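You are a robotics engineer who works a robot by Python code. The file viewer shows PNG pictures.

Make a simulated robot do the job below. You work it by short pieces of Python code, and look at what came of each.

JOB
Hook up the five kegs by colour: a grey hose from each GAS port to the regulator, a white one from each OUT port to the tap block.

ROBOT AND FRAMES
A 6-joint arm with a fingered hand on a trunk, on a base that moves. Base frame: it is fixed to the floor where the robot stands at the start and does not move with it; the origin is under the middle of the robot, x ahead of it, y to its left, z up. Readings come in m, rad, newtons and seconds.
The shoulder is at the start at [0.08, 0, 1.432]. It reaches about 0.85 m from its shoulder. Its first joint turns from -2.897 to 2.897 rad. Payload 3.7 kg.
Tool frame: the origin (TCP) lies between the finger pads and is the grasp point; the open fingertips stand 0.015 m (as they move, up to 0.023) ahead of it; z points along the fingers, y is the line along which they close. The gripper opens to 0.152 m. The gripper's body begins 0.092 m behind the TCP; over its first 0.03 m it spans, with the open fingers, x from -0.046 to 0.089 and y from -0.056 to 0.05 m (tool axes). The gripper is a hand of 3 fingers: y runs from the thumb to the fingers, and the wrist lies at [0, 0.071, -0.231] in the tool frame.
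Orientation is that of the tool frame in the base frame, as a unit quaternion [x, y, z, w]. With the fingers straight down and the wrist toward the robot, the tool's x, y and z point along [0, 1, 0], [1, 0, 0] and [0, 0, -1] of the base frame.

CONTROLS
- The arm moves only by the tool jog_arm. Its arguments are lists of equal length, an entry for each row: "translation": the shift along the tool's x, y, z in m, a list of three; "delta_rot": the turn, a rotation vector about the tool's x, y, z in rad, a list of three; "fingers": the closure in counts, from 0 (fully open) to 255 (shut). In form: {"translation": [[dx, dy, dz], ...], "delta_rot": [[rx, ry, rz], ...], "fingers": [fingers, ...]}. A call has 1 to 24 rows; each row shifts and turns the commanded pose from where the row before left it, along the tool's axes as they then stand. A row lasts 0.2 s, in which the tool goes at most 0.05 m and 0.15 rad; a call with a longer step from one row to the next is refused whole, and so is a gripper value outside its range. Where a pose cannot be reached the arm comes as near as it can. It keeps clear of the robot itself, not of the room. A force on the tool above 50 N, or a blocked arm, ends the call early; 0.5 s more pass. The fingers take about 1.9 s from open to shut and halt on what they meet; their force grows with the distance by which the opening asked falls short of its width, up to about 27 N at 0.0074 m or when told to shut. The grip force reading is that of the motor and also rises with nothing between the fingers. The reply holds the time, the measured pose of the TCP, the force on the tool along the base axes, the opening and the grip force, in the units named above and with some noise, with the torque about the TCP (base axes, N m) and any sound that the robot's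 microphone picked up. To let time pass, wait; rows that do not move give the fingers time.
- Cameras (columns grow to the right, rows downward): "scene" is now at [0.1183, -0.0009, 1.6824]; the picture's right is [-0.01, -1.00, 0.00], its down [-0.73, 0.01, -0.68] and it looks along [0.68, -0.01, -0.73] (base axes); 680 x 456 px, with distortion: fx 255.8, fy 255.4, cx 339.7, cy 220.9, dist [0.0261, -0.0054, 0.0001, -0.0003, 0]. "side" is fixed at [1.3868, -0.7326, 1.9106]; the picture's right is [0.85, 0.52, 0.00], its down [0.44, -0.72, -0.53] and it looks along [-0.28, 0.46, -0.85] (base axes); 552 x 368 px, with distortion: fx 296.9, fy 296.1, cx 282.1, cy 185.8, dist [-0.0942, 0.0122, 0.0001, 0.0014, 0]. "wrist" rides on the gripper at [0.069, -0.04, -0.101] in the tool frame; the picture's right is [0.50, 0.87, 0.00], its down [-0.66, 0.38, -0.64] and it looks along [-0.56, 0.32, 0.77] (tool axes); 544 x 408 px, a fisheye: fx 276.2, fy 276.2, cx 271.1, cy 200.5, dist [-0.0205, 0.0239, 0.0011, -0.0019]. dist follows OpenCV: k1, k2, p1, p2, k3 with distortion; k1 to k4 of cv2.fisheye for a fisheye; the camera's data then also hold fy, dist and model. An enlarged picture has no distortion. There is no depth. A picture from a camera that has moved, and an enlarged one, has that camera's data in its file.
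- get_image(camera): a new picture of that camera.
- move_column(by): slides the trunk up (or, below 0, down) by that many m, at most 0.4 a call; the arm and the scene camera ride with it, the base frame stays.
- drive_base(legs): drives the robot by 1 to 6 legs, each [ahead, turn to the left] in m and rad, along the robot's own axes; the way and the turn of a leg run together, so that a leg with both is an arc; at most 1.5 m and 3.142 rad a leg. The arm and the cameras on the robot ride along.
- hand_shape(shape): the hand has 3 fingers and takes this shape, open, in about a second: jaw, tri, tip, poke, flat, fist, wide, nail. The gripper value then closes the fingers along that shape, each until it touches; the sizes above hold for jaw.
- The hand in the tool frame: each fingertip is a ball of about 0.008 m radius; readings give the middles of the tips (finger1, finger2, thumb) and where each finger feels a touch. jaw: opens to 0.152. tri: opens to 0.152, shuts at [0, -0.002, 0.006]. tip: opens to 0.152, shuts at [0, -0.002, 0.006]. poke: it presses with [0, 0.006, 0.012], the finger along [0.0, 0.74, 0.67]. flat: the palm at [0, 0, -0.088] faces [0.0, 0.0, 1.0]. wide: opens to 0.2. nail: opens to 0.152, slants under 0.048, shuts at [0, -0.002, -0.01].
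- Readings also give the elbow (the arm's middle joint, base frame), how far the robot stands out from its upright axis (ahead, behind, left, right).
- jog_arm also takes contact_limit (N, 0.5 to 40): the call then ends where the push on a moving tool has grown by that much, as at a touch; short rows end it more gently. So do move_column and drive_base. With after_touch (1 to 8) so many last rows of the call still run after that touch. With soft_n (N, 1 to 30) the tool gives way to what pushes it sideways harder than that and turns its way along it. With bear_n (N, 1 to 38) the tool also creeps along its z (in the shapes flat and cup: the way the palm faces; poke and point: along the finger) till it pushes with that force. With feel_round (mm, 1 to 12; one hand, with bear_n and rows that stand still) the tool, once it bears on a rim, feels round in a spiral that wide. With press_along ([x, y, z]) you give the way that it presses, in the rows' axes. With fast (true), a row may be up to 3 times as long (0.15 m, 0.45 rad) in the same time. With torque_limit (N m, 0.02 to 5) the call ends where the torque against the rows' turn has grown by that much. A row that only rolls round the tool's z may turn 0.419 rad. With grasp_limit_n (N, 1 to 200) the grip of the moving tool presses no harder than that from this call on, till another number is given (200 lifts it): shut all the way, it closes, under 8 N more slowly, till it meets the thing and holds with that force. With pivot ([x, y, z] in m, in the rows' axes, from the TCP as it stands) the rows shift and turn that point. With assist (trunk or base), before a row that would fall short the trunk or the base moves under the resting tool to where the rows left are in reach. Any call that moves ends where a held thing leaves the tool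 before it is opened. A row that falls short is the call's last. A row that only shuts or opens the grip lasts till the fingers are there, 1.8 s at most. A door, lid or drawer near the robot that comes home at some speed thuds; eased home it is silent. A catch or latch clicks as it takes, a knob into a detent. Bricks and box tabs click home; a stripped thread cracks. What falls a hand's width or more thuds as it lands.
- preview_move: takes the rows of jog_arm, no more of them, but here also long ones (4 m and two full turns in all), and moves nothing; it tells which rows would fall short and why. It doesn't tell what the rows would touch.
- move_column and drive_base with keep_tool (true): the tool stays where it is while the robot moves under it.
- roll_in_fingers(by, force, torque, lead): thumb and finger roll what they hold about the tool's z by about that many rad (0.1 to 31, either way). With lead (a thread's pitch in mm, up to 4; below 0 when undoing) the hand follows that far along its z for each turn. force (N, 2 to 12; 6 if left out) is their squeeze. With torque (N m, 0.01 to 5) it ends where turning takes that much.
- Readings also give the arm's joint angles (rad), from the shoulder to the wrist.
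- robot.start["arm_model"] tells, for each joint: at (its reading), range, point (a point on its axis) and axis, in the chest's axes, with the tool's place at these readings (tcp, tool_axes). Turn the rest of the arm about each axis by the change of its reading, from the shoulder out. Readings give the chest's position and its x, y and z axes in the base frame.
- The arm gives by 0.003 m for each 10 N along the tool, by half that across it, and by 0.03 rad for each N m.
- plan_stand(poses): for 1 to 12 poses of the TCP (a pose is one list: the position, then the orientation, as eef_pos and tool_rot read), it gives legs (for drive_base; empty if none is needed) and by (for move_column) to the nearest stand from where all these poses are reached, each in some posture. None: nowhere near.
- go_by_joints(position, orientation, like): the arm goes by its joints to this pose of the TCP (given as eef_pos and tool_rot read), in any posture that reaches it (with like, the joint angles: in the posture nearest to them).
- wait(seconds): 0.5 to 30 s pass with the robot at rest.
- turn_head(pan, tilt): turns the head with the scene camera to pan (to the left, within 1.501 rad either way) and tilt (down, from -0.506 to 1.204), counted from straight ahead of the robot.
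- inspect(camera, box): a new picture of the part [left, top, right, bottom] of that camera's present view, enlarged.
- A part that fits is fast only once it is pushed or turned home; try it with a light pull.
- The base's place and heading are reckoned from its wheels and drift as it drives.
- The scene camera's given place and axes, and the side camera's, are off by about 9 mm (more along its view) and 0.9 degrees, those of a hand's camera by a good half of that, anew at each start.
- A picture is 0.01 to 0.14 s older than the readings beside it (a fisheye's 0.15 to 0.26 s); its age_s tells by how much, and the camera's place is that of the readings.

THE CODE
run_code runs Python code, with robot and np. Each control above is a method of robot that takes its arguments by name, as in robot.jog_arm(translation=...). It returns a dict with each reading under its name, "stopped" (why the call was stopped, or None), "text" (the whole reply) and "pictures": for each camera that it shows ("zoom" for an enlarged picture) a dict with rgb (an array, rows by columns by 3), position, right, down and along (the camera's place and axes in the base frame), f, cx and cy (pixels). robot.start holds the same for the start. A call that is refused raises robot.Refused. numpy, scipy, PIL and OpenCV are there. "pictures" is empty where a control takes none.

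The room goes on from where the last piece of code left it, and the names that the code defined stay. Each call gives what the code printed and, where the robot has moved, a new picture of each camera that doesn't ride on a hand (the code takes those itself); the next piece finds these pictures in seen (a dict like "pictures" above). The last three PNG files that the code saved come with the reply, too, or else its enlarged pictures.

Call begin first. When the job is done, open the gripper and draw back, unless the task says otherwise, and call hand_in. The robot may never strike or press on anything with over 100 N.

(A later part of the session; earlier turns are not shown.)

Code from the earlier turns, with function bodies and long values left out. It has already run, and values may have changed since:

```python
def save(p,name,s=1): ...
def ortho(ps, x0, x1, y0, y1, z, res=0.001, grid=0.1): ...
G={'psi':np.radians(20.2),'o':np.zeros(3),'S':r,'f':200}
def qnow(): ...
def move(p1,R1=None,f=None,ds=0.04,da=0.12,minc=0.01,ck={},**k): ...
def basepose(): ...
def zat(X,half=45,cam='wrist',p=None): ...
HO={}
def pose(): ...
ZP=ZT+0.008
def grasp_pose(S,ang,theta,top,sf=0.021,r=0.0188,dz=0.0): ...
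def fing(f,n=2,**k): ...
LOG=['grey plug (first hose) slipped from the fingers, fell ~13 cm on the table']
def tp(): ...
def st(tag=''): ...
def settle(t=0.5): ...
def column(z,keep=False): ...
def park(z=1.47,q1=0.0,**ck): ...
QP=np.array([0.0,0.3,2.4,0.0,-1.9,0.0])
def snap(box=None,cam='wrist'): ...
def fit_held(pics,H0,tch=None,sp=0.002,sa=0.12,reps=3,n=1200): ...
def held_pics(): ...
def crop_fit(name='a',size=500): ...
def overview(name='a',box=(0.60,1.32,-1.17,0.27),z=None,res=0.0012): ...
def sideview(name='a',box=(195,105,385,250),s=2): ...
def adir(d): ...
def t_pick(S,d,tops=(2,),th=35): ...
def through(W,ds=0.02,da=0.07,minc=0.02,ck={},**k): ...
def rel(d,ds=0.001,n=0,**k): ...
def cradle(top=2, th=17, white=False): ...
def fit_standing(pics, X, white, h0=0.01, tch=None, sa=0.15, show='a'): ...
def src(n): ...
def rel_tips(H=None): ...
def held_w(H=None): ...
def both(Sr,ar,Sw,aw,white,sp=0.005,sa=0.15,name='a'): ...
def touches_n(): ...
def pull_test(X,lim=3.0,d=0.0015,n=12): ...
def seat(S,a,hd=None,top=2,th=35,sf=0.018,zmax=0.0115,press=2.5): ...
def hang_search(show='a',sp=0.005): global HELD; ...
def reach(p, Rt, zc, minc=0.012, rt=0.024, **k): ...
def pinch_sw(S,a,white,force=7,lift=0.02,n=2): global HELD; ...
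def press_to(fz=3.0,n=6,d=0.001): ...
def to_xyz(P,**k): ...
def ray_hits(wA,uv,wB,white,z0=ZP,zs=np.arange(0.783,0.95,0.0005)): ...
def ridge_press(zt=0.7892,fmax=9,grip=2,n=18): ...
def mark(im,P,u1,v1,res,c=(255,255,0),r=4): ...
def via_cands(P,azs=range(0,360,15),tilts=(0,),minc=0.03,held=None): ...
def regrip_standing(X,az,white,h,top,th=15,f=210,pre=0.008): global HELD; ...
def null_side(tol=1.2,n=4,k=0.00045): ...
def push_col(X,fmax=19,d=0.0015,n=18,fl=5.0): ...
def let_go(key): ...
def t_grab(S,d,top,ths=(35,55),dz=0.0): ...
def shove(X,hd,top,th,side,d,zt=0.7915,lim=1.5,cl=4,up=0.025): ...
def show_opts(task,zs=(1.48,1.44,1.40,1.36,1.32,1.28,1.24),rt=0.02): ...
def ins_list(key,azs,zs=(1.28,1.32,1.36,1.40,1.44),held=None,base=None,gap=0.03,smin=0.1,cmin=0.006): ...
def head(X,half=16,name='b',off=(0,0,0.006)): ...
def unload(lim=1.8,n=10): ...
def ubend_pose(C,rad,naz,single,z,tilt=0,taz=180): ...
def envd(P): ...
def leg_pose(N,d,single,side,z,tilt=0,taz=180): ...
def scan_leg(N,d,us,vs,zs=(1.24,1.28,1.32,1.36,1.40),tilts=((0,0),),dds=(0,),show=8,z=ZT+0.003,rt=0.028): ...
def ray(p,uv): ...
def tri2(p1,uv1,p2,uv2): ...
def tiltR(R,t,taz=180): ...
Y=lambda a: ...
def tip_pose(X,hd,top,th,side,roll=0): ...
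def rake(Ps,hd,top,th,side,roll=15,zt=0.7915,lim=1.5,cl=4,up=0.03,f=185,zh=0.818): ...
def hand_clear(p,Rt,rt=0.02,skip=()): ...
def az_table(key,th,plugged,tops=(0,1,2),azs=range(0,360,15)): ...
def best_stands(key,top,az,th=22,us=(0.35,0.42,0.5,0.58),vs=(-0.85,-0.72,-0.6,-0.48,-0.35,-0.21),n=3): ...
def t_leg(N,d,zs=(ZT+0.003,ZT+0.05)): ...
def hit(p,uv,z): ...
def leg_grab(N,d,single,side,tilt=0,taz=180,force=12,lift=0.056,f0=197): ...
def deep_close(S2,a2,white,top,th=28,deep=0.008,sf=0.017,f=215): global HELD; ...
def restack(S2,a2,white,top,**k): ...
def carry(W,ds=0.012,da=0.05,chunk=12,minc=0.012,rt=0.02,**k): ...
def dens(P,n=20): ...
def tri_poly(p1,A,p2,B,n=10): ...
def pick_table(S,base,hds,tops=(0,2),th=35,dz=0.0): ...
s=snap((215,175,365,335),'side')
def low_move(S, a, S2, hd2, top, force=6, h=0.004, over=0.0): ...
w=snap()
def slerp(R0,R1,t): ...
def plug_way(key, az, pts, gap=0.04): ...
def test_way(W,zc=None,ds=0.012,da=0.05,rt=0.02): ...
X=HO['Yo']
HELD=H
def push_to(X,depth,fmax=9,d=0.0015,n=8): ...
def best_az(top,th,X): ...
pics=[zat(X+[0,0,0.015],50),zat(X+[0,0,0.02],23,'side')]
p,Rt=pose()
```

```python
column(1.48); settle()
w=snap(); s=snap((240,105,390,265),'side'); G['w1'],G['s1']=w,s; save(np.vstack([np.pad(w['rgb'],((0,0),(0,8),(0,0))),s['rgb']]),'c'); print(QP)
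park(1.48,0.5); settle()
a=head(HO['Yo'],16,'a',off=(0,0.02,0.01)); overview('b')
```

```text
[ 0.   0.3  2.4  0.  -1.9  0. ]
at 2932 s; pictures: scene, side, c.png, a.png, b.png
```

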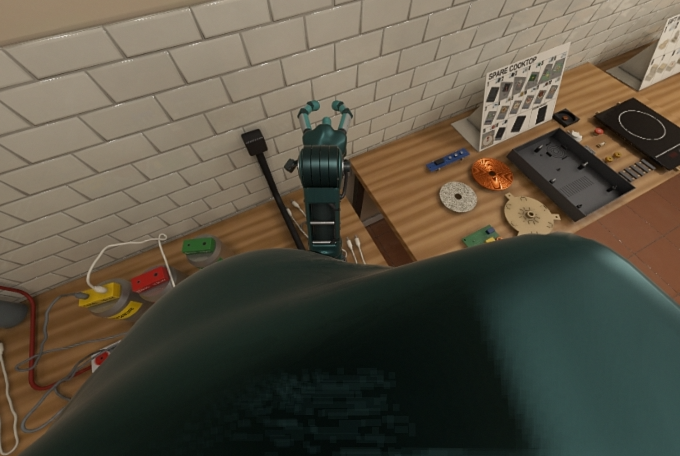

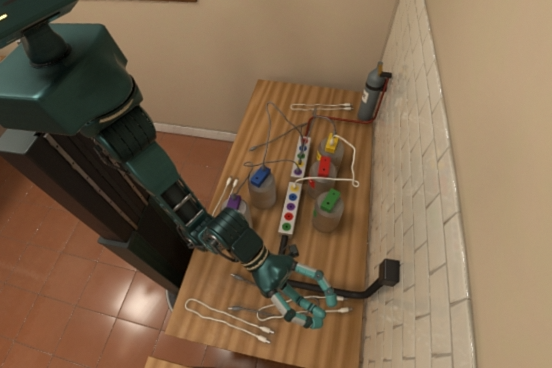

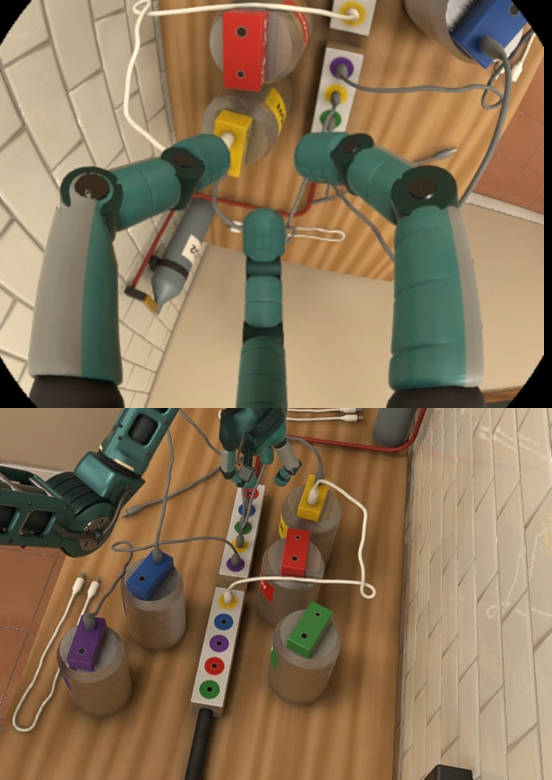

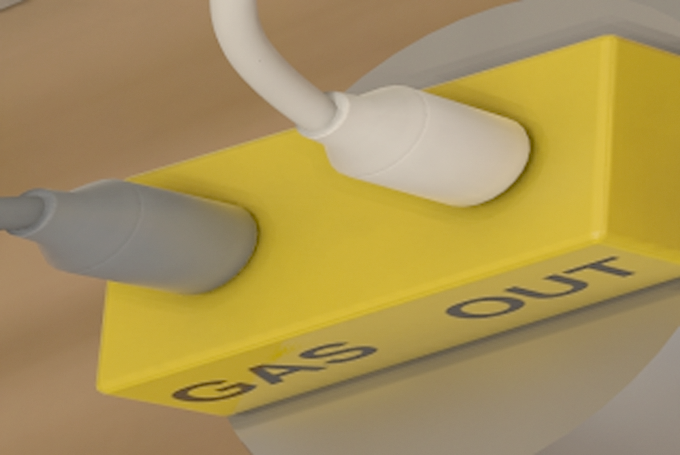

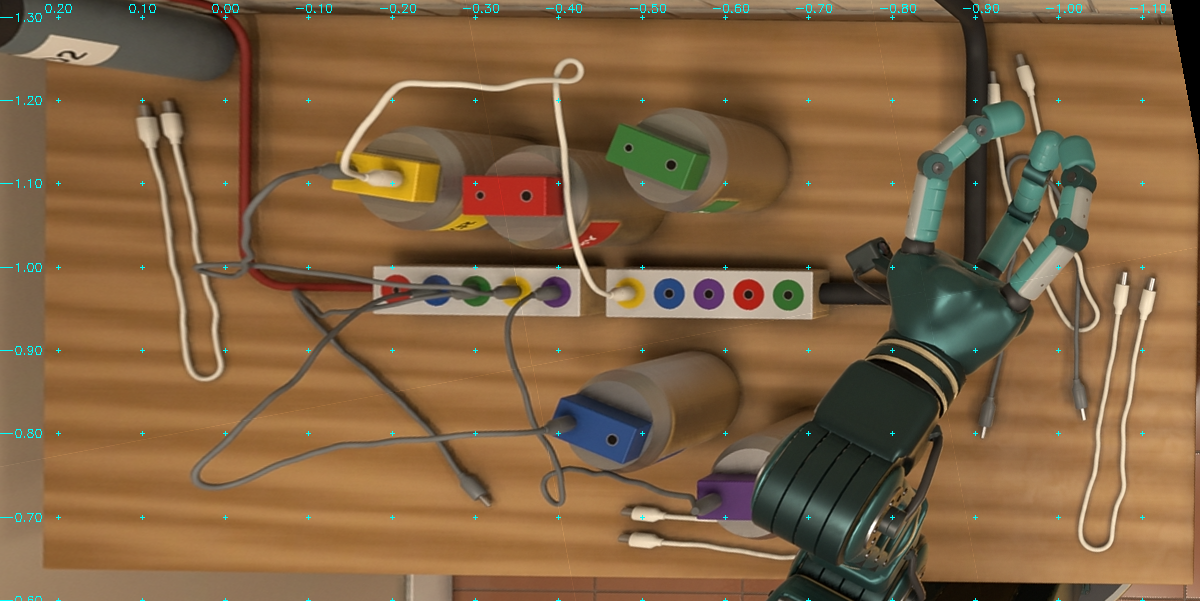

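```python
LOG.append('yellow keg turned a few degrees during the Yo regrip')
G['canopy']=False
for u in (0.25,0.32,0.40,0.48,0.575):
    print('base u',u); pick_table((0.975,-1.078),(u,-0.84),(320,335,350,5,20),th=33)
G['target']='tapB'
for top,azs in ((2,range(105,140,8)),(0,range(225,265,8))):
  for u in (0.40,0.50,0.575):
    print('top',top,'u',u); ins_list('tapB',azs,zs=(1.28,1.32,1.36,1.40,1.44,1.48),held=cradle(top,20,True),base=(u,-0.84),cmin=0.001)
G['target']=None
```

```text
base u 0.25
top 0 320:0.37@1.16 335:0.37@1.16 350:0.37@1.16 5:0.19@1.16 20:-
top 2 320:0.30@1.16 335:- 350:0.09@1.24 5:0.37@1.16 20:0.12@1.16
base u 0.32
top 0 320:0.38@1.32 335:0.38@1.32 350:0.38@1.28 5:0.30@1.24 20:0.07@1.20
top 2 320:0.32@1.28 335:- 350:0.19@1.32 5:0.37@1.16 20:0.37@1.16
base u 0.4
top 0 320:0.38@1.40 335:0.38@1.36 350:0.38@1.36 5:0.32@1.32 20:0.11@1.28
top 2 320:0.31@1.32 335:- 350:0.34@1.32 5:0.38@1.28 20:0.37@1.16
base u 0.48
top 0 320:0.38@1.44 335:0.38@1.40 350:0.38@1.40 5:0.25@1.36 20:0.10@1.36
top 2 320:0.25@1.36 335:0.10@1.32 350:0.38@1.36 5:0.38@1.32 20:0.38@1.28
base u 0.575
top 0 320:0.38@1.48 335:0.38@1.44 350:0.38@1.44 5:0.18@1.44 20:0.11@1.40
top 2 320:- 335:0.38@1.32 350:0.38@1.36 5:0.38@1.36 20:0.37@1.16
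top 2 u 0.4
113 (0.12, 1.28, (0.0022, 'kegR', 'cam'), [-0.55, 1.0, 0.62, 0.35, -1.57, 1.73])
121 (0.14, 1.28, (0.015, 'plugtapY', 'tm'), [-0.55, 0.99, 0.66, 0.35, -1.63, 1.61])
129 (0.17, 1.28, (0.0133, 'kegB', 'palm'), [-0.55, 0.97, 0.69, 0.35, -1.7, 1.48])
137 (0.14, 1.28, (0.0081, 'kegB', 'palm'), [-0.55, 0.96, 0.72, 0.34, -1.76, 1.35])
top 2 u 0.5
113 (0.35, 1.4, (0.0022, 'kegR', 'cam'), [-0.66, 0.62, 0.95, 0.34, -1.48, 1.81])
113 (0.28, 1.36, (0.0022, 'kegR', 'cam'), [-0.66, 0.61, 1.12, 0.34, -1.63, 1.86])
121 (0.36, 1.4, (0.015, 'plugtapY', 'tm'), [-0.66, 0.61, 0.96, 0.35, -1.53, 1.68])
121 (0.23, 1.36, (0.0079, 'plugPg', 'elbow'), [-0.66, 0.6, 1.13, 0.35, -1.68, 1.74])
129 (0.31, 1.4, (0.0133, 'kegB', 'palm'), [-0.66, 0.6, 0.98, 0.35, -1.59, 1.55])
129 (0.21, 1.44, (0.0133, 'kegB', 'palm'), [-0.66, 0.64, 0.74, 0.35, -1.4, 1.49])
137 (0.25, 1.4, (0.0081, 'kegB', 'palm'), [-0.66, 0.59, 1.0, 0.35, -1.64, 1.43])
137 (0.22, 1.44, (0.0081, 'kegB', 'palm'), [-0.66, 0.63, 0.77, 0.35, -1.46, 1.36])
top 2 u 0.575
113 (0.45, 1.44, (0.0022, 'kegR', 'cam'), [-0.77, 0.41, 1.15, 0.33, -1.44, 1.91])
113 (0.34, 1.48, (0.0022, 'kegR', 'cam'), [-0.77, 0.45, 0.93, 0.34, -1.27, 1.85])
121 (0.4, 1.44, (0.015, 'plugtapY', 'tm'), [-0.77, 0.41, 1.16, 0.34, -1.49, 1.78])
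121 (0.35, 1.48, (0.015, 'plugtapY', 'tm'), [-0.77, 0.44, 0.95, 0.35, -1.32, 1.72])
129 (0.36, 1.48, (0.0133, 'kegB', 'palm'), [-0.77, 0.43, 0.96, 0.35, -1.38, 1.59])
129 (0.35, 1.44, (0.0133, 'kegB', 'palm'), [-0.77, 0.4, 1.18, 0.35, -1.54, 1.65])
137 (0.37, 1.48, (0.0081, 'kegB', 'palm'), [-0.77, 0.42, 0.98, 0.35, -1.43, 1.46])
137 (0.3, 1.44, (0.0081, 'kegB', 'palm'), [-0.77, 0.39, 1.19, 0.35, -1.6, 1.53])
top 0 u 0.4
225 (0.46, 1.4, (0.0069, 'kegB', 'palm'), [-0.59, 0.45, 1.11, -0.63, -0.83, -1.92])
225 (0.3, 1.44, (0.0069, 'kegB', 'palm'), [-0.59, 0.49, 0.88, -0.75, -0.69, -1.75])
233 (0.48, 1.4, (0.0023, 'plugPg', 'fore'), [-0.55, 0.43, 1.13, -0.47, -0.75, -2.15])
233 (0.32, 1.44, (0.012, 'kegB', 'palm'), [-0.55, 0.47, 0.91, -0.59, -0.59, -2.0])
241 (0.31, 1.44, (0.0174, 'kegB', 'palm'), [-0.51, 0.47, 0.91, -0.36, -0.51, -2.3])
249 (0.26, 1.44, (0.0193, 'kegB', 'f2b'), [-0.46, 0.48, 0.89, -0.07, -0.46, -2.67])
top 0 u 0.5
225 (0.62, 1.44, (0.0025, 'plugPg', 'fore'), [-0.74, 0.2, 1.34, -0.73, -0.92, -1.75])
225 (0.48, 1.48, (0.0069, 'kegB', 'palm'), [-0.74, 0.23, 1.13, -0.84, -0.8, -1.59])
233 (0.47, 1.48, (0.012, 'kegB', 'palm'), [-0.7, 0.21, 1.17, -0.73, -0.67, -1.8])
241 (0.36, 1.48, (0.0174, 'kegB', 'palm'), [-0.64, 0.2, 1.18, -0.55, -0.56, -2.06])
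249 (0.45, 1.44, (0.0038, 'plugPg', 'fore'), [-0.59, 0.17, 1.38, -0.22, -0.65, -2.48])
249 (0.29, 1.48, (0.0193, 'kegB', 'f2b'), [-0.59, 0.2, 1.18, -0.28, -0.49, -2.4])
257 (0.2, 1.44, (0.0089, 'plugPg', 'fore'), [-0.54, 0.18, 1.36, 0.03, -0.63, -2.8])
257 (0.19, 1.48, (0.0185, 'kegB', 'f2k1'), [-0.54, 0.22, 1.16, 0.04, -0.46, -2.81])
top 0 u 0.575
225 (0.64, 1.48, (0.0069, 'kegB', 'palm'), [-0.91, 0.06, 1.36, -0.86, -0.96, -1.51])
233 (0.62, 1.48, (0.012, 'kegB', 'palm'), [-0.86, 0.04, 1.39, -0.78, -0.82, -1.68])
241 (0.62, 1.44, (0.0015, 'plugPg', 'fore'), [-0.8, -0.0, 1.59, -0.56, -0.82, -2.03])
241 (0.49, 1.48, (0.0174, 'kegB', 'palm'), [-0.8, 0.02, 1.41, -0.65, -0.69, -1.9])
249 (0.53, 1.44, (0.0076, 'plugPg', 'fore'), [-0.74, -0.01, 1.6, -0.37, -0.73, -2.29])
249 (0.39, 1.48, (0.0193, 'kegB', 'f2b'), [-0.74, 0.01, 1.42, -0.45, -0.59, -2.18])
257 (0.39, 1.44, (0.0143, 'plugPg', 'fore'), [-0.67, -0.01, 1.6, -0.14, -0.68, -2.59])
257 (0.33, 1.48, (0.0185, 'kegB', 'f2k1'), [-0.67, 0.02, 1.41, -0.17, -0.53, -2.54])
at 2932 s; pictures: none, as the robot has not moved
```

```python
Sr=np.array([0.978,-1.077,ZP]); Sw=np.array([0.971,-1.11,ZP]); ar=aw=adir(350)
show_opts(t_pick(Sr,350,(2,)),zs=(1.44,1.40,1.36,1.32))
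G['top']=2; G['canopy']=True
p,Rt=grasp_pose((Sr+Sw)/2,np.radians(350),np.radians(38),2,sf=0.025)
reach(p+[0,0,0.05],Rt,1.38); fing(150); settle(); print(qnow().round(2))
Sr,ar,Sw,aw=both(Sr,ar,Sw,aw,True); w=snap(); save(ortho([w],0.80,1.06,-1.19,-0.95,ZP,0.0004,0.05),'b')
```

```text
2 1.44 0.01 (0.0095, 'table', 'f1m') [ 1.22  0.16  0.46  2.08 -1.34  0.53] [ 1.22 -0.05  0.98  1.99 -1.2   0.83]
2 1.4 0.37 (0.0095, 'table', 'f1m') [ 1.22 -0.05  0.98  1.99 -1.2   0.83] [ 1.22 -0.14  1.27  1.91 -1.12  1.03]
2 1.36 0.57 (0.0095, 'table', 'f1m') [ 1.22 -0.14  1.27  1.91 -1.12  1.03] [ 1.22 -0.2   1.5   1.83 -1.07  1.21]
2 1.32 0.73 (0.0095, 'table', 'f1m') [ 1.22 -0.2   1.5   1.83 -1.07  1.21] [ 1.22 -0.24  1.69  1.74 -1.04  1.38]
posture [[1.26, -0.16, 1.47, 1.75, -1.09, 1.25]]
[ 1.26 -0.17  1.48  1.75 -1.09  1.26]
target [ 0.9795 -1.0792  0.7895] -8.8 0.789 twin [ 0.9726 -1.1113  0.7895] -13.3 0.65
at 2942 s; pictures: scene, side, a.png, b.png
```

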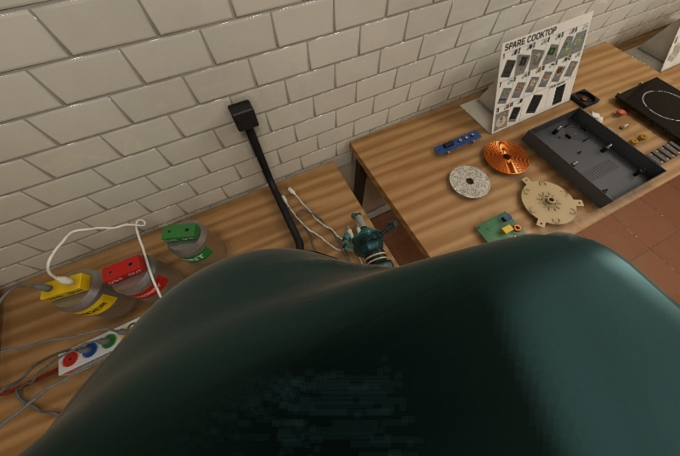

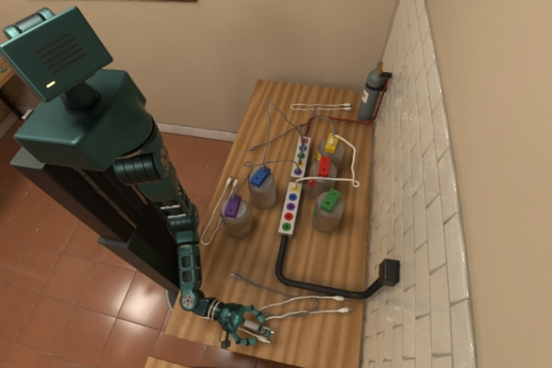

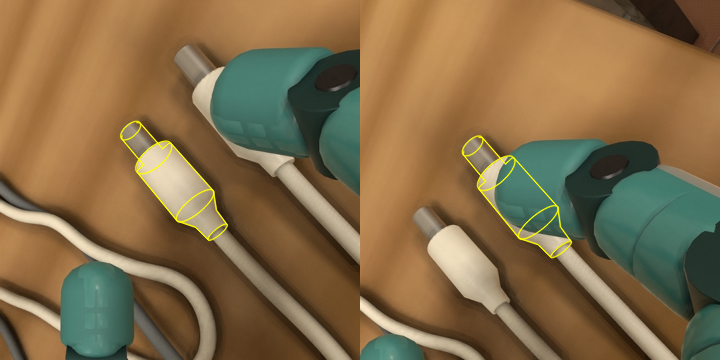

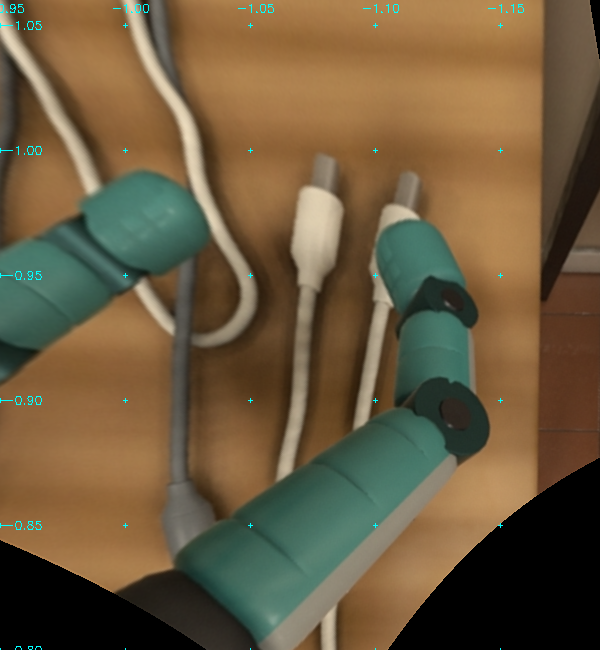

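```python
G['canopy']=False
ok=rake([(0.940,-1.0885),(0.939,-1.107)],350,2,42,-1,roll=22)
p,Rt=grasp_pose(Sr+[0,-0.008,0],np.radians(351),np.radians(35),2,sf=0.017); move(p+[0,0,0.03],Rt,minc=-0.002,ck={'tips':False},ds=0.012); fing(170); settle()
w=snap(); save(ortho([w],0.88,1.04,-1.19,-1.0,ZP,0.0004,0.05),'b')
Sr,ar,Sw,aw=both(Sr,ar,Sw+[-0.002,-0.018,0],adir(343),True,sp=0.007)
```

```text
down z 0.8182 tipz [0.7961 0.8145 0.8342] r [0.0286 0.0282 0.0289] tz [0.0057 0.0057 0.006 ] [False, False, False] chord None 0.0408 0.1 [-0.3, 0.2, 0.4]
pushed z 0.8173 tipz [0.7944 0.8136 0.8334] r [0.0286 0.0282 0.0289] tz [0.006  0.0057 0.006 ] [False, False, False] chord None 0.0414 0.0 [-0.8, 0.1, 1.7]
target [ 0.9801 -1.0793  0.7895] -8.7 0.794 twin [ 0.9424 -1.124   0.7893] 5.5 0.432
at 2954 s; pictures: scene, side, b.png, a.png
```

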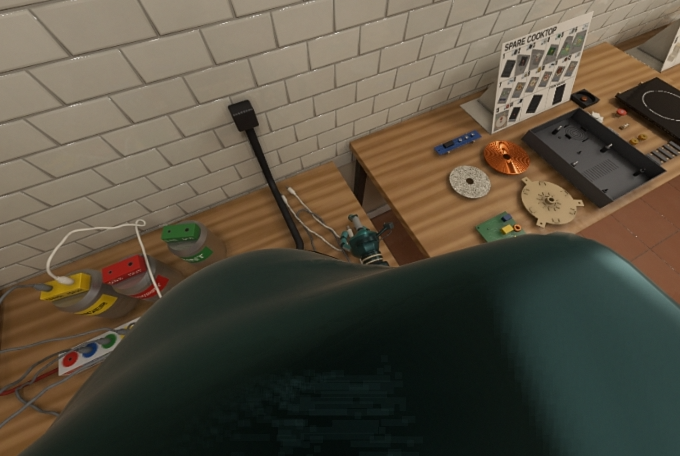

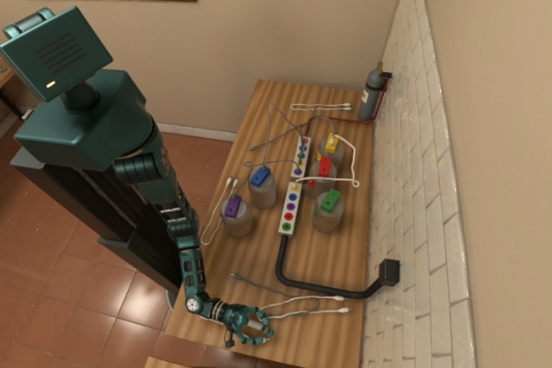

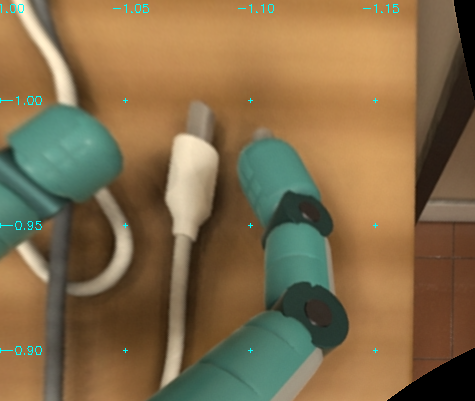

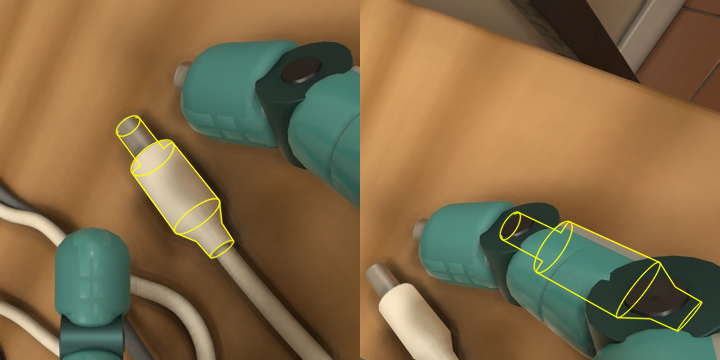

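```python
rel([0,0,0.015],0.008); fing(60); settle()
w=snap(); save(ortho([w],0.88,1.04,-1.19,-1.0,ZP,0.0004,0.05),'b')
```

```text
at 2957 s; pictures: scene, side, b.png
```

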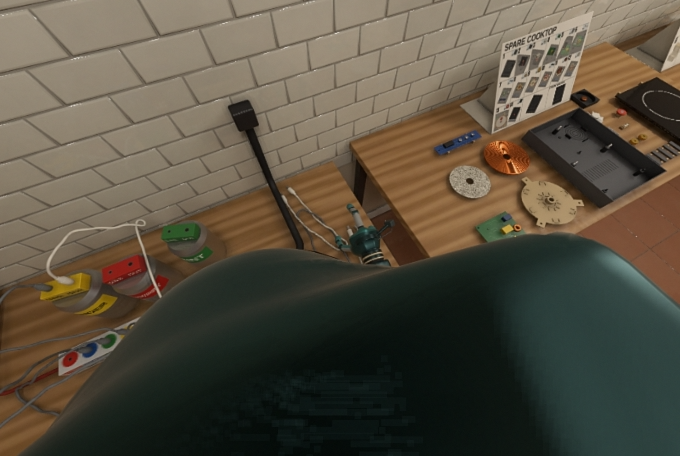

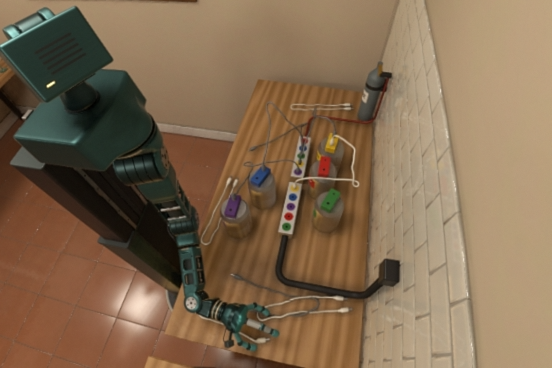

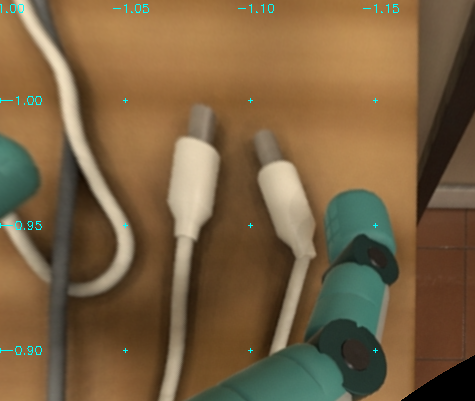

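```python
ok=rake([(0.984,-1.0945),(0.982,-1.118)],350,2,42,-1,roll=25)
p,Rt=grasp_pose(Sr+[0,-0.012,0],np.radians(351),np.radians(35),2,sf=0.017); move(p+[0,0,0.045],Rt,minc=-0.002,ck={'tips':False},ds=0.012); fing(40); settle()
w=snap(); save(ortho([w],0.88,1.04,-1.19,-1.0,ZP,0.0004,0.05),'b')
Sr,ar,Sw,aw=both(Sr,ar,np.array([0.973,-1.129,ZP]),adir(350),True,sp=0.005)
```

```text
down z 0.8292 tipz [0.8047 0.8271 0.8449] r [0.0288 0.0281 0.0287] tz [0.007  0.0055 0.0058] [True, False, False] chord None 0.0416 0.1 [0.3, -0.7, 0.9]
HIGH
target [ 0.9794 -1.0793  0.7895] -8.5 0.792 twin [ 0.9703 -1.1102  0.7895] 18.8 0.772
at 2968 s; pictures: scene, side, b.png, a.png
```

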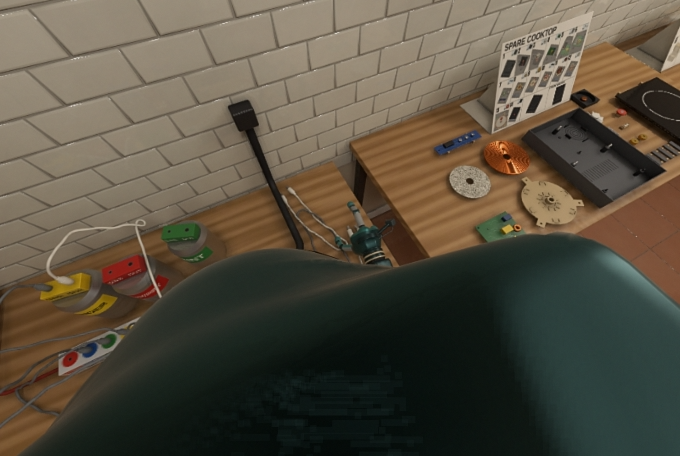

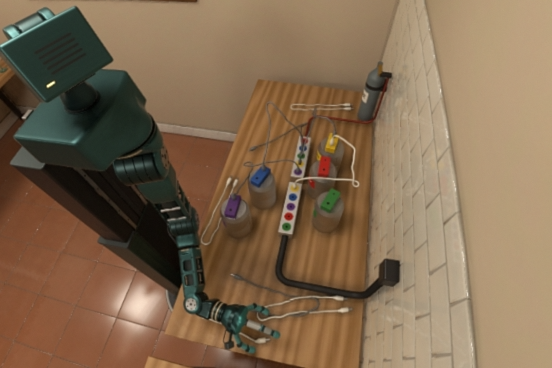

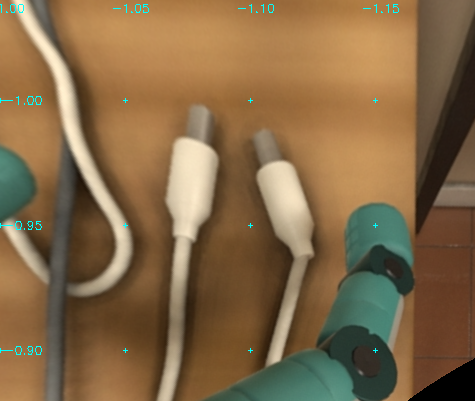

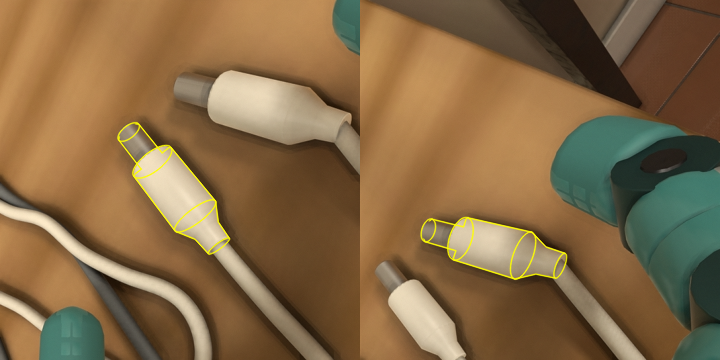

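```python
ok=rake([(0.988,-1.0955),(0.982,-1.118)],350,2,68,-1,roll=18)
p,Rt=grasp_pose(Sr+[0,-0.012,0],np.radians(351),np.radians(35),2,sf=0.017); move(p+[0,0,0.045],Rt,minc=-0.002,ck={'tips':False},ds=0.012); fing(40); settle()
w=snap(); save(ortho([w],0.88,1.04,-1.19,-1.0,ZP,0.0004,0.05),'b')
Sr,ar,Sw,aw=both(Sr,ar,np.array([0.973,-1.129,ZP]),adir(350),True,sp=0.005)
```

```text
down z 0.8144 tipz [0.7959 0.8117 0.82  ] r [0.0292 0.0282 0.0301] tz [0.0064 0.006  0.0059] [True, False, False] chord None 0.0424 0.0 [-0.5, 0.5, 1.9]
pushed z 0.8151 tipz [0.7968 0.8124 0.8206] r [0.0306 0.0282 0.0301] tz [0.0054 0.006  0.0059] [True, False, False] chord None 0.0433 0.1 [0.8, -0.1, 1.3]
target [ 0.9803 -1.0786  0.7895] -8.3 0.792 twin [ 0.9656 -1.1257  0.7891] -12.6 0.798
at 2984 s; pictures: scene, side, b.png, a.png
```

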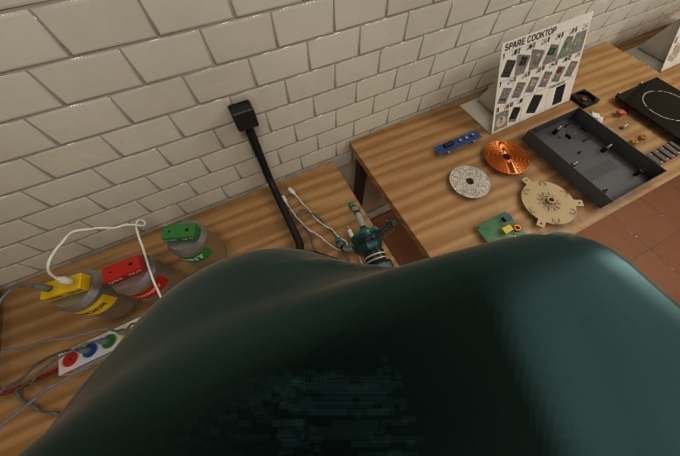

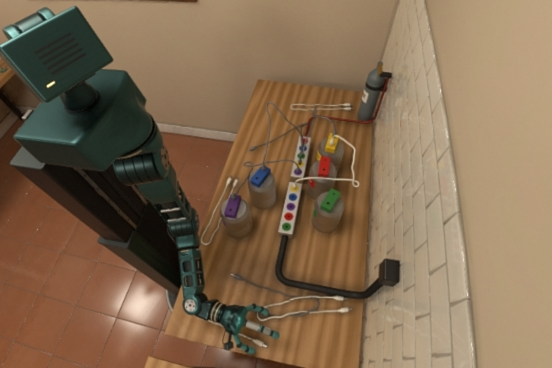

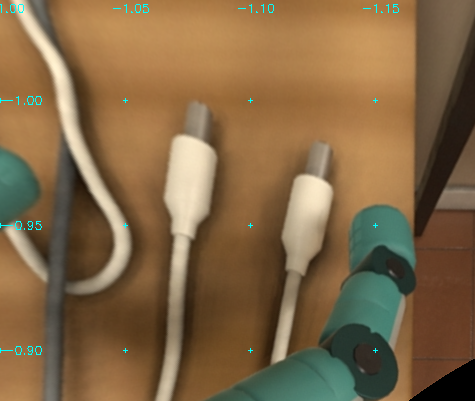

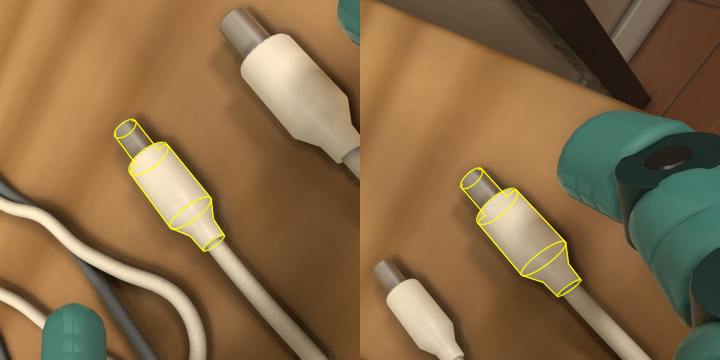

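```python
if seat(Sr,ar,top=2,sf=0.018,zmax=0.0125):
    pinch_sw(Sr,ar,True,force=6,lift=0.021,n=1); print(held_w())
```

```text
208 z 0.8035 tipz [0.7902 0.7903 0.8183] r [0.0227 0.0226 0.0219] tz [0.0064 0.0063 0.0054] [False, False, False] chord None 0.0274 0.1 [0.0, -0.6, 0.6]
219 z 0.8029 tipz [0.7922 0.7916 0.8147] r [0.0185 0.0188 0.0191] tz [0.006  0.0065 0.0066] [False, False, False] chord None 0.0208 0.1 [-1.8, 0.0, 4.1]
pinched z 0.8024 tipz [0.7931 0.7932 0.8026] r [0.0146 0.0153 0.0037] tz [0.006  0.0059 0.0051] [True, True, True] chord 14.9 0.0039 6.2 [0.6, 0.6, 4.3]
lifted z 0.8214 tipz [0.8126 0.8117 0.8207] r [0.0131 0.0143 0.0018] tz [0.0062 0.0065 0.0037] [True, True, True] chord 11.7 0.0034 6.5 [0.3, -0.3, 0.5]
held [ 0.8  3.6 21.9] [ 0.016 -0.614  0.789] th 37.9 score 0.504 off []
tips (behind shoulder, left, up) mm [[13.9, -11.0, 7.3], [14.6, 12.7, 6.7], [11.1, -0.2, 15.4]]
(array([ 0.97824355, -1.0790073 ,  0.80584034]), array([ 0.98513602, -0.1649368 ,  0.04798823]))
at 2999 s; pictures: scene, side, a.png
```

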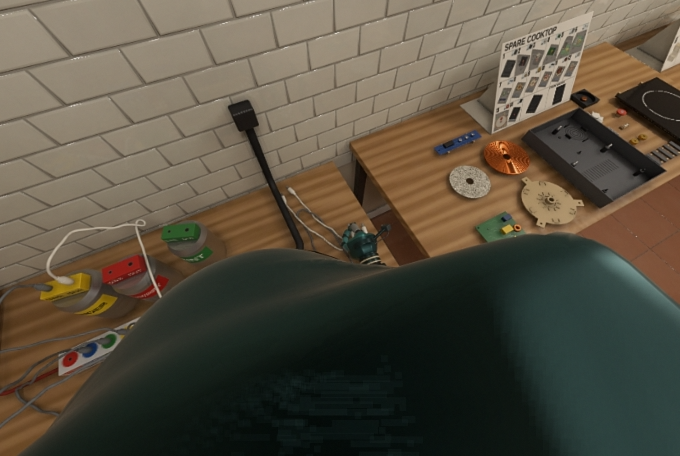

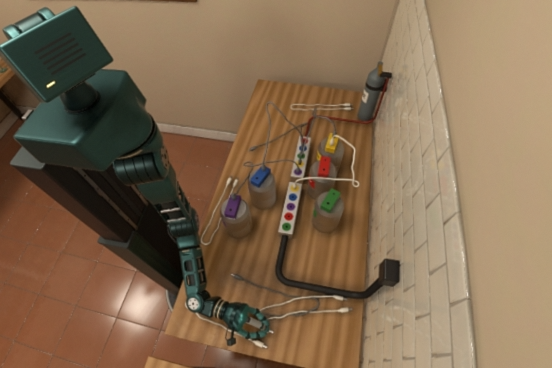

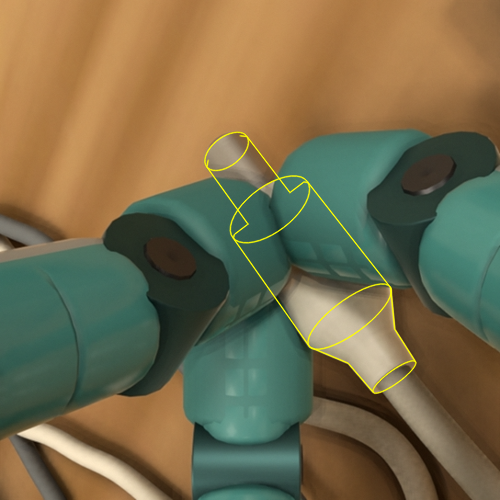

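```python
restack(Sw+aw*0.003,aw,True,2,th=29,deep=0.008,sf=0.019)
if touches_n()>=2:
    H=fit_held(held_pics()[:1],HELD,tp(),sa=0.2); rel_tips(H); HELD=H; crop_fit('b')
```

```text
over twin z 0.822 tipz [0.8131 0.8123 0.8211] r [0.0131 0.0143 0.0018] tz [0.0062 0.0065 0.0037] [True, True, True] chord 12.1 0.0034 6.0 [-1.3, -0.9, 0.0]
open z 0.8224 tipz [0.8108 0.8118 0.8345] r [0.0206 0.0195 0.0201] tz [0.0063 0.0056 0.006 ] [False, False, False] chord None 0.0253 0.1 [-0.3, 0.7, 0.5]
low z 0.8064 tipz [0.7949 0.7956 0.8212] r [0.0206 0.0195 0.0201] tz [0.0063 0.0056 0.006 ] [False, False, False] chord None 0.0256 0.0 [0.6, 0.3, -0.5]
10 N z 0.8064 tipz [0.7972 0.7977 0.8163] r [0.0147 0.0135 0.0146] tz [0.0057 0.0049 0.006 ] [True, True, True] chord 14.7 0.0136 10.4 [-0.4, -0.8, 1.7]
up z 0.8176 tipz [0.8083 0.8089 0.8273] r [0.0147 0.0135 0.0143] tz [0.0057 0.0049 0.0059] [True, True, True] chord 14.8 0.0131 9.9 [0.2, 0.5, -1.9]
held [ 1.8 -5.6 20.1] [ 0.095 -0.419  0.903] th 25.4 score 0.591 off []
tips (behind shoulder, left, up) mm [[17.4, -12.4, -6.3], [20.3, 11.5, -4.8], [9.3, -0.2, 13.8]]
at 3007 s; pictures: scene, side, a.png, b.png
```

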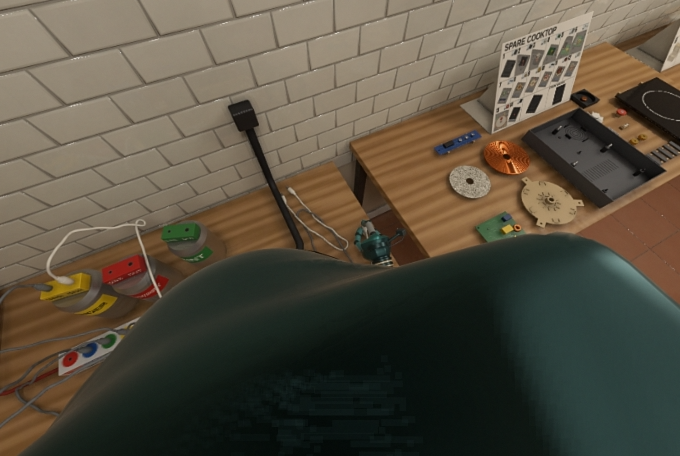

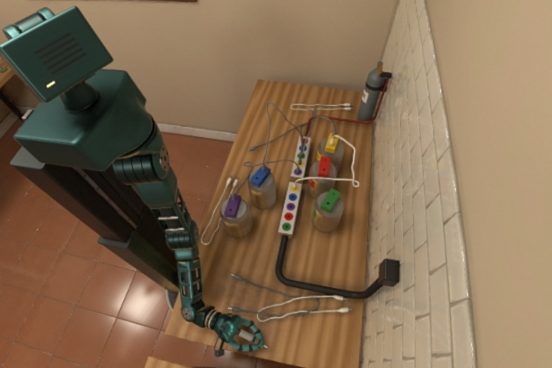

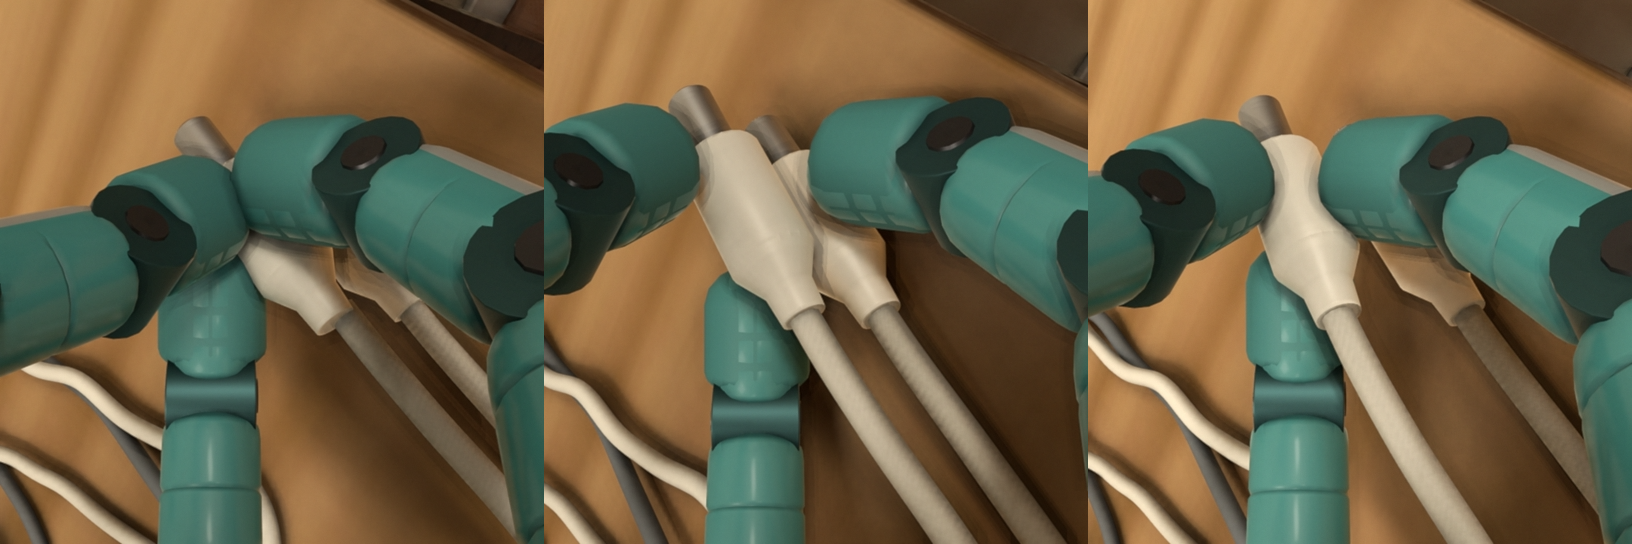

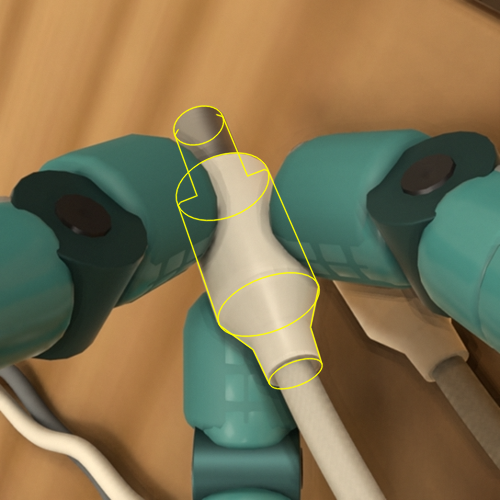

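```python
fing(255,5,grasp_limit_n=200); st('shut'); H=fit_held(held_pics()[:1],HELD,tp(),sa=0.15); rel_tips(H); HELD=H
rel([0,0.02,0.02],0.008); column(1.475); settle(); st(); H=fit_held(held_pics()[:1],HELD,tp(),sa=0.15); rel_tips(H); HELD=H
G['target']='tapB'; b=basepose(); ins_list('tapB',range(105,145,5),zs=(1.44,1.48),held=HELD,base=(b[0],b[1]),cmin=0.001); print(qnow().round(2))
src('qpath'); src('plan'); overview('a')
```

```text
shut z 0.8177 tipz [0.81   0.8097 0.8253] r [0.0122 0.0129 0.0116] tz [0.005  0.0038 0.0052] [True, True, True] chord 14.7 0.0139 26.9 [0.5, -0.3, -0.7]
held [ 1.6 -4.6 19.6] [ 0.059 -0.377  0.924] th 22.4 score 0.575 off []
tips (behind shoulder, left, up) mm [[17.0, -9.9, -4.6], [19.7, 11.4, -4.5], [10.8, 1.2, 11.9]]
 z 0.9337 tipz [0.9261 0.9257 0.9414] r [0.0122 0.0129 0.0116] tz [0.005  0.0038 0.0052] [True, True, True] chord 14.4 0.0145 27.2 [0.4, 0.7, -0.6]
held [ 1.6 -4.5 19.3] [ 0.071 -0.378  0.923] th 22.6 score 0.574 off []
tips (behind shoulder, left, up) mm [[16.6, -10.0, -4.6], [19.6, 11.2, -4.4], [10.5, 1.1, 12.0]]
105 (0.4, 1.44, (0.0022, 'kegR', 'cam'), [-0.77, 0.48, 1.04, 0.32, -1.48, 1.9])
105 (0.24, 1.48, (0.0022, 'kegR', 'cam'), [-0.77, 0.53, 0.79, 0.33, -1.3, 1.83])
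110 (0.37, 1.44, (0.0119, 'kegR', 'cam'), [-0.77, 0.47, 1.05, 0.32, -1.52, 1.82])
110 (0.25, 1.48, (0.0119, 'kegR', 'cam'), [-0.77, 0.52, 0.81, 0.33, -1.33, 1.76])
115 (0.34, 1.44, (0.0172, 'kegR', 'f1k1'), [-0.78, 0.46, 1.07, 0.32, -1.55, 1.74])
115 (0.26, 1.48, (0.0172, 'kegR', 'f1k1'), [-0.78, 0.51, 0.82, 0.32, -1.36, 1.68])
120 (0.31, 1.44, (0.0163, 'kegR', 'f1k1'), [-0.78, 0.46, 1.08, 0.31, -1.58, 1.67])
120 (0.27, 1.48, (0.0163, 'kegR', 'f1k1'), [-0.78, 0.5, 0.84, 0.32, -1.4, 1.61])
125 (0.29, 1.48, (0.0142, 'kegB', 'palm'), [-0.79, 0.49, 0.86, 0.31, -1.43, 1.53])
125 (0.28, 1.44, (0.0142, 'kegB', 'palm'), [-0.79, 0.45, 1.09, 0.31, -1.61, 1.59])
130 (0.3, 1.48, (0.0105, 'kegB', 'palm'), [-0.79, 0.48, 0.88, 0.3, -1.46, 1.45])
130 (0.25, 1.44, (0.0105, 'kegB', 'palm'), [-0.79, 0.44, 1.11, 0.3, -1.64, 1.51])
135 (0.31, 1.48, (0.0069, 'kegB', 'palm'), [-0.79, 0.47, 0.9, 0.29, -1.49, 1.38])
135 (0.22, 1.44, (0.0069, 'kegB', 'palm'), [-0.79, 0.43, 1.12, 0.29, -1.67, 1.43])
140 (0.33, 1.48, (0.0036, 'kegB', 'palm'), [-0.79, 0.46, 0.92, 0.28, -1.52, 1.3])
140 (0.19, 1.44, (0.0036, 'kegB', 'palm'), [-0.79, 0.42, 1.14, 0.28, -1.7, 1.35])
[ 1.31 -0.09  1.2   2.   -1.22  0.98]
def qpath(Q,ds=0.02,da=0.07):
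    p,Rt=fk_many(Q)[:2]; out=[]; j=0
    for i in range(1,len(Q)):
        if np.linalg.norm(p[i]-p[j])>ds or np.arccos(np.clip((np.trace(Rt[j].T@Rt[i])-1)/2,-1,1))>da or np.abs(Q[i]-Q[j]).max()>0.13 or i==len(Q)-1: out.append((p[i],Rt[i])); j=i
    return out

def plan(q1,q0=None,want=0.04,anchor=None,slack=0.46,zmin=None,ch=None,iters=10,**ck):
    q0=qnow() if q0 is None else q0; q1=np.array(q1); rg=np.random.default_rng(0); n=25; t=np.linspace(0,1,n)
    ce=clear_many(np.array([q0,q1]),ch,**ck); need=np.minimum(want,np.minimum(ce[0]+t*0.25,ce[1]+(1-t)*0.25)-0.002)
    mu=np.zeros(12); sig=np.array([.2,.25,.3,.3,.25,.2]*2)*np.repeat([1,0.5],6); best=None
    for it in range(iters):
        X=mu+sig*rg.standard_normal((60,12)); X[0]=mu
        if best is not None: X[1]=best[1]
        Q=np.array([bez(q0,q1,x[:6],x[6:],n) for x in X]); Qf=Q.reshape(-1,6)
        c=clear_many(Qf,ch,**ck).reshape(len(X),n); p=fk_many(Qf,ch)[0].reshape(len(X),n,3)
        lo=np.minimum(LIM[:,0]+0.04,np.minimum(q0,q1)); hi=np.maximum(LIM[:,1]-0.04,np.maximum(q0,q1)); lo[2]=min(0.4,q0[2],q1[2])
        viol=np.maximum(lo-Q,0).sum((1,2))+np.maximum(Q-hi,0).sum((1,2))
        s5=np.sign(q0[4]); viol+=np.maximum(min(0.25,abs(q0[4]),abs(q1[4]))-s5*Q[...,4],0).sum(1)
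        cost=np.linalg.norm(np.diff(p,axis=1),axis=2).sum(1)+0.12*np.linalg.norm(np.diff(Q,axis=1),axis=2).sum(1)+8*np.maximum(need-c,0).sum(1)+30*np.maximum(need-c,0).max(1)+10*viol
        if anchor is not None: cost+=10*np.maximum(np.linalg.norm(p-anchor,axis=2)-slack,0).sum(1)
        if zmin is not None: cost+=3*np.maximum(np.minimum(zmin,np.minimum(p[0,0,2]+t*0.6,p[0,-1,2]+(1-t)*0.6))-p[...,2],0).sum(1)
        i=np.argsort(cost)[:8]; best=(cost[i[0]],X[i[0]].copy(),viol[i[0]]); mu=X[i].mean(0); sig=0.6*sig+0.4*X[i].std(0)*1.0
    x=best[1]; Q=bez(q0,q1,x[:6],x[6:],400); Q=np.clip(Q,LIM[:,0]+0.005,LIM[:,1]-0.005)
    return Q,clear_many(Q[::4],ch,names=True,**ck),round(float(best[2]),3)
at 3012 s; pictures: scene, side, a.png
```

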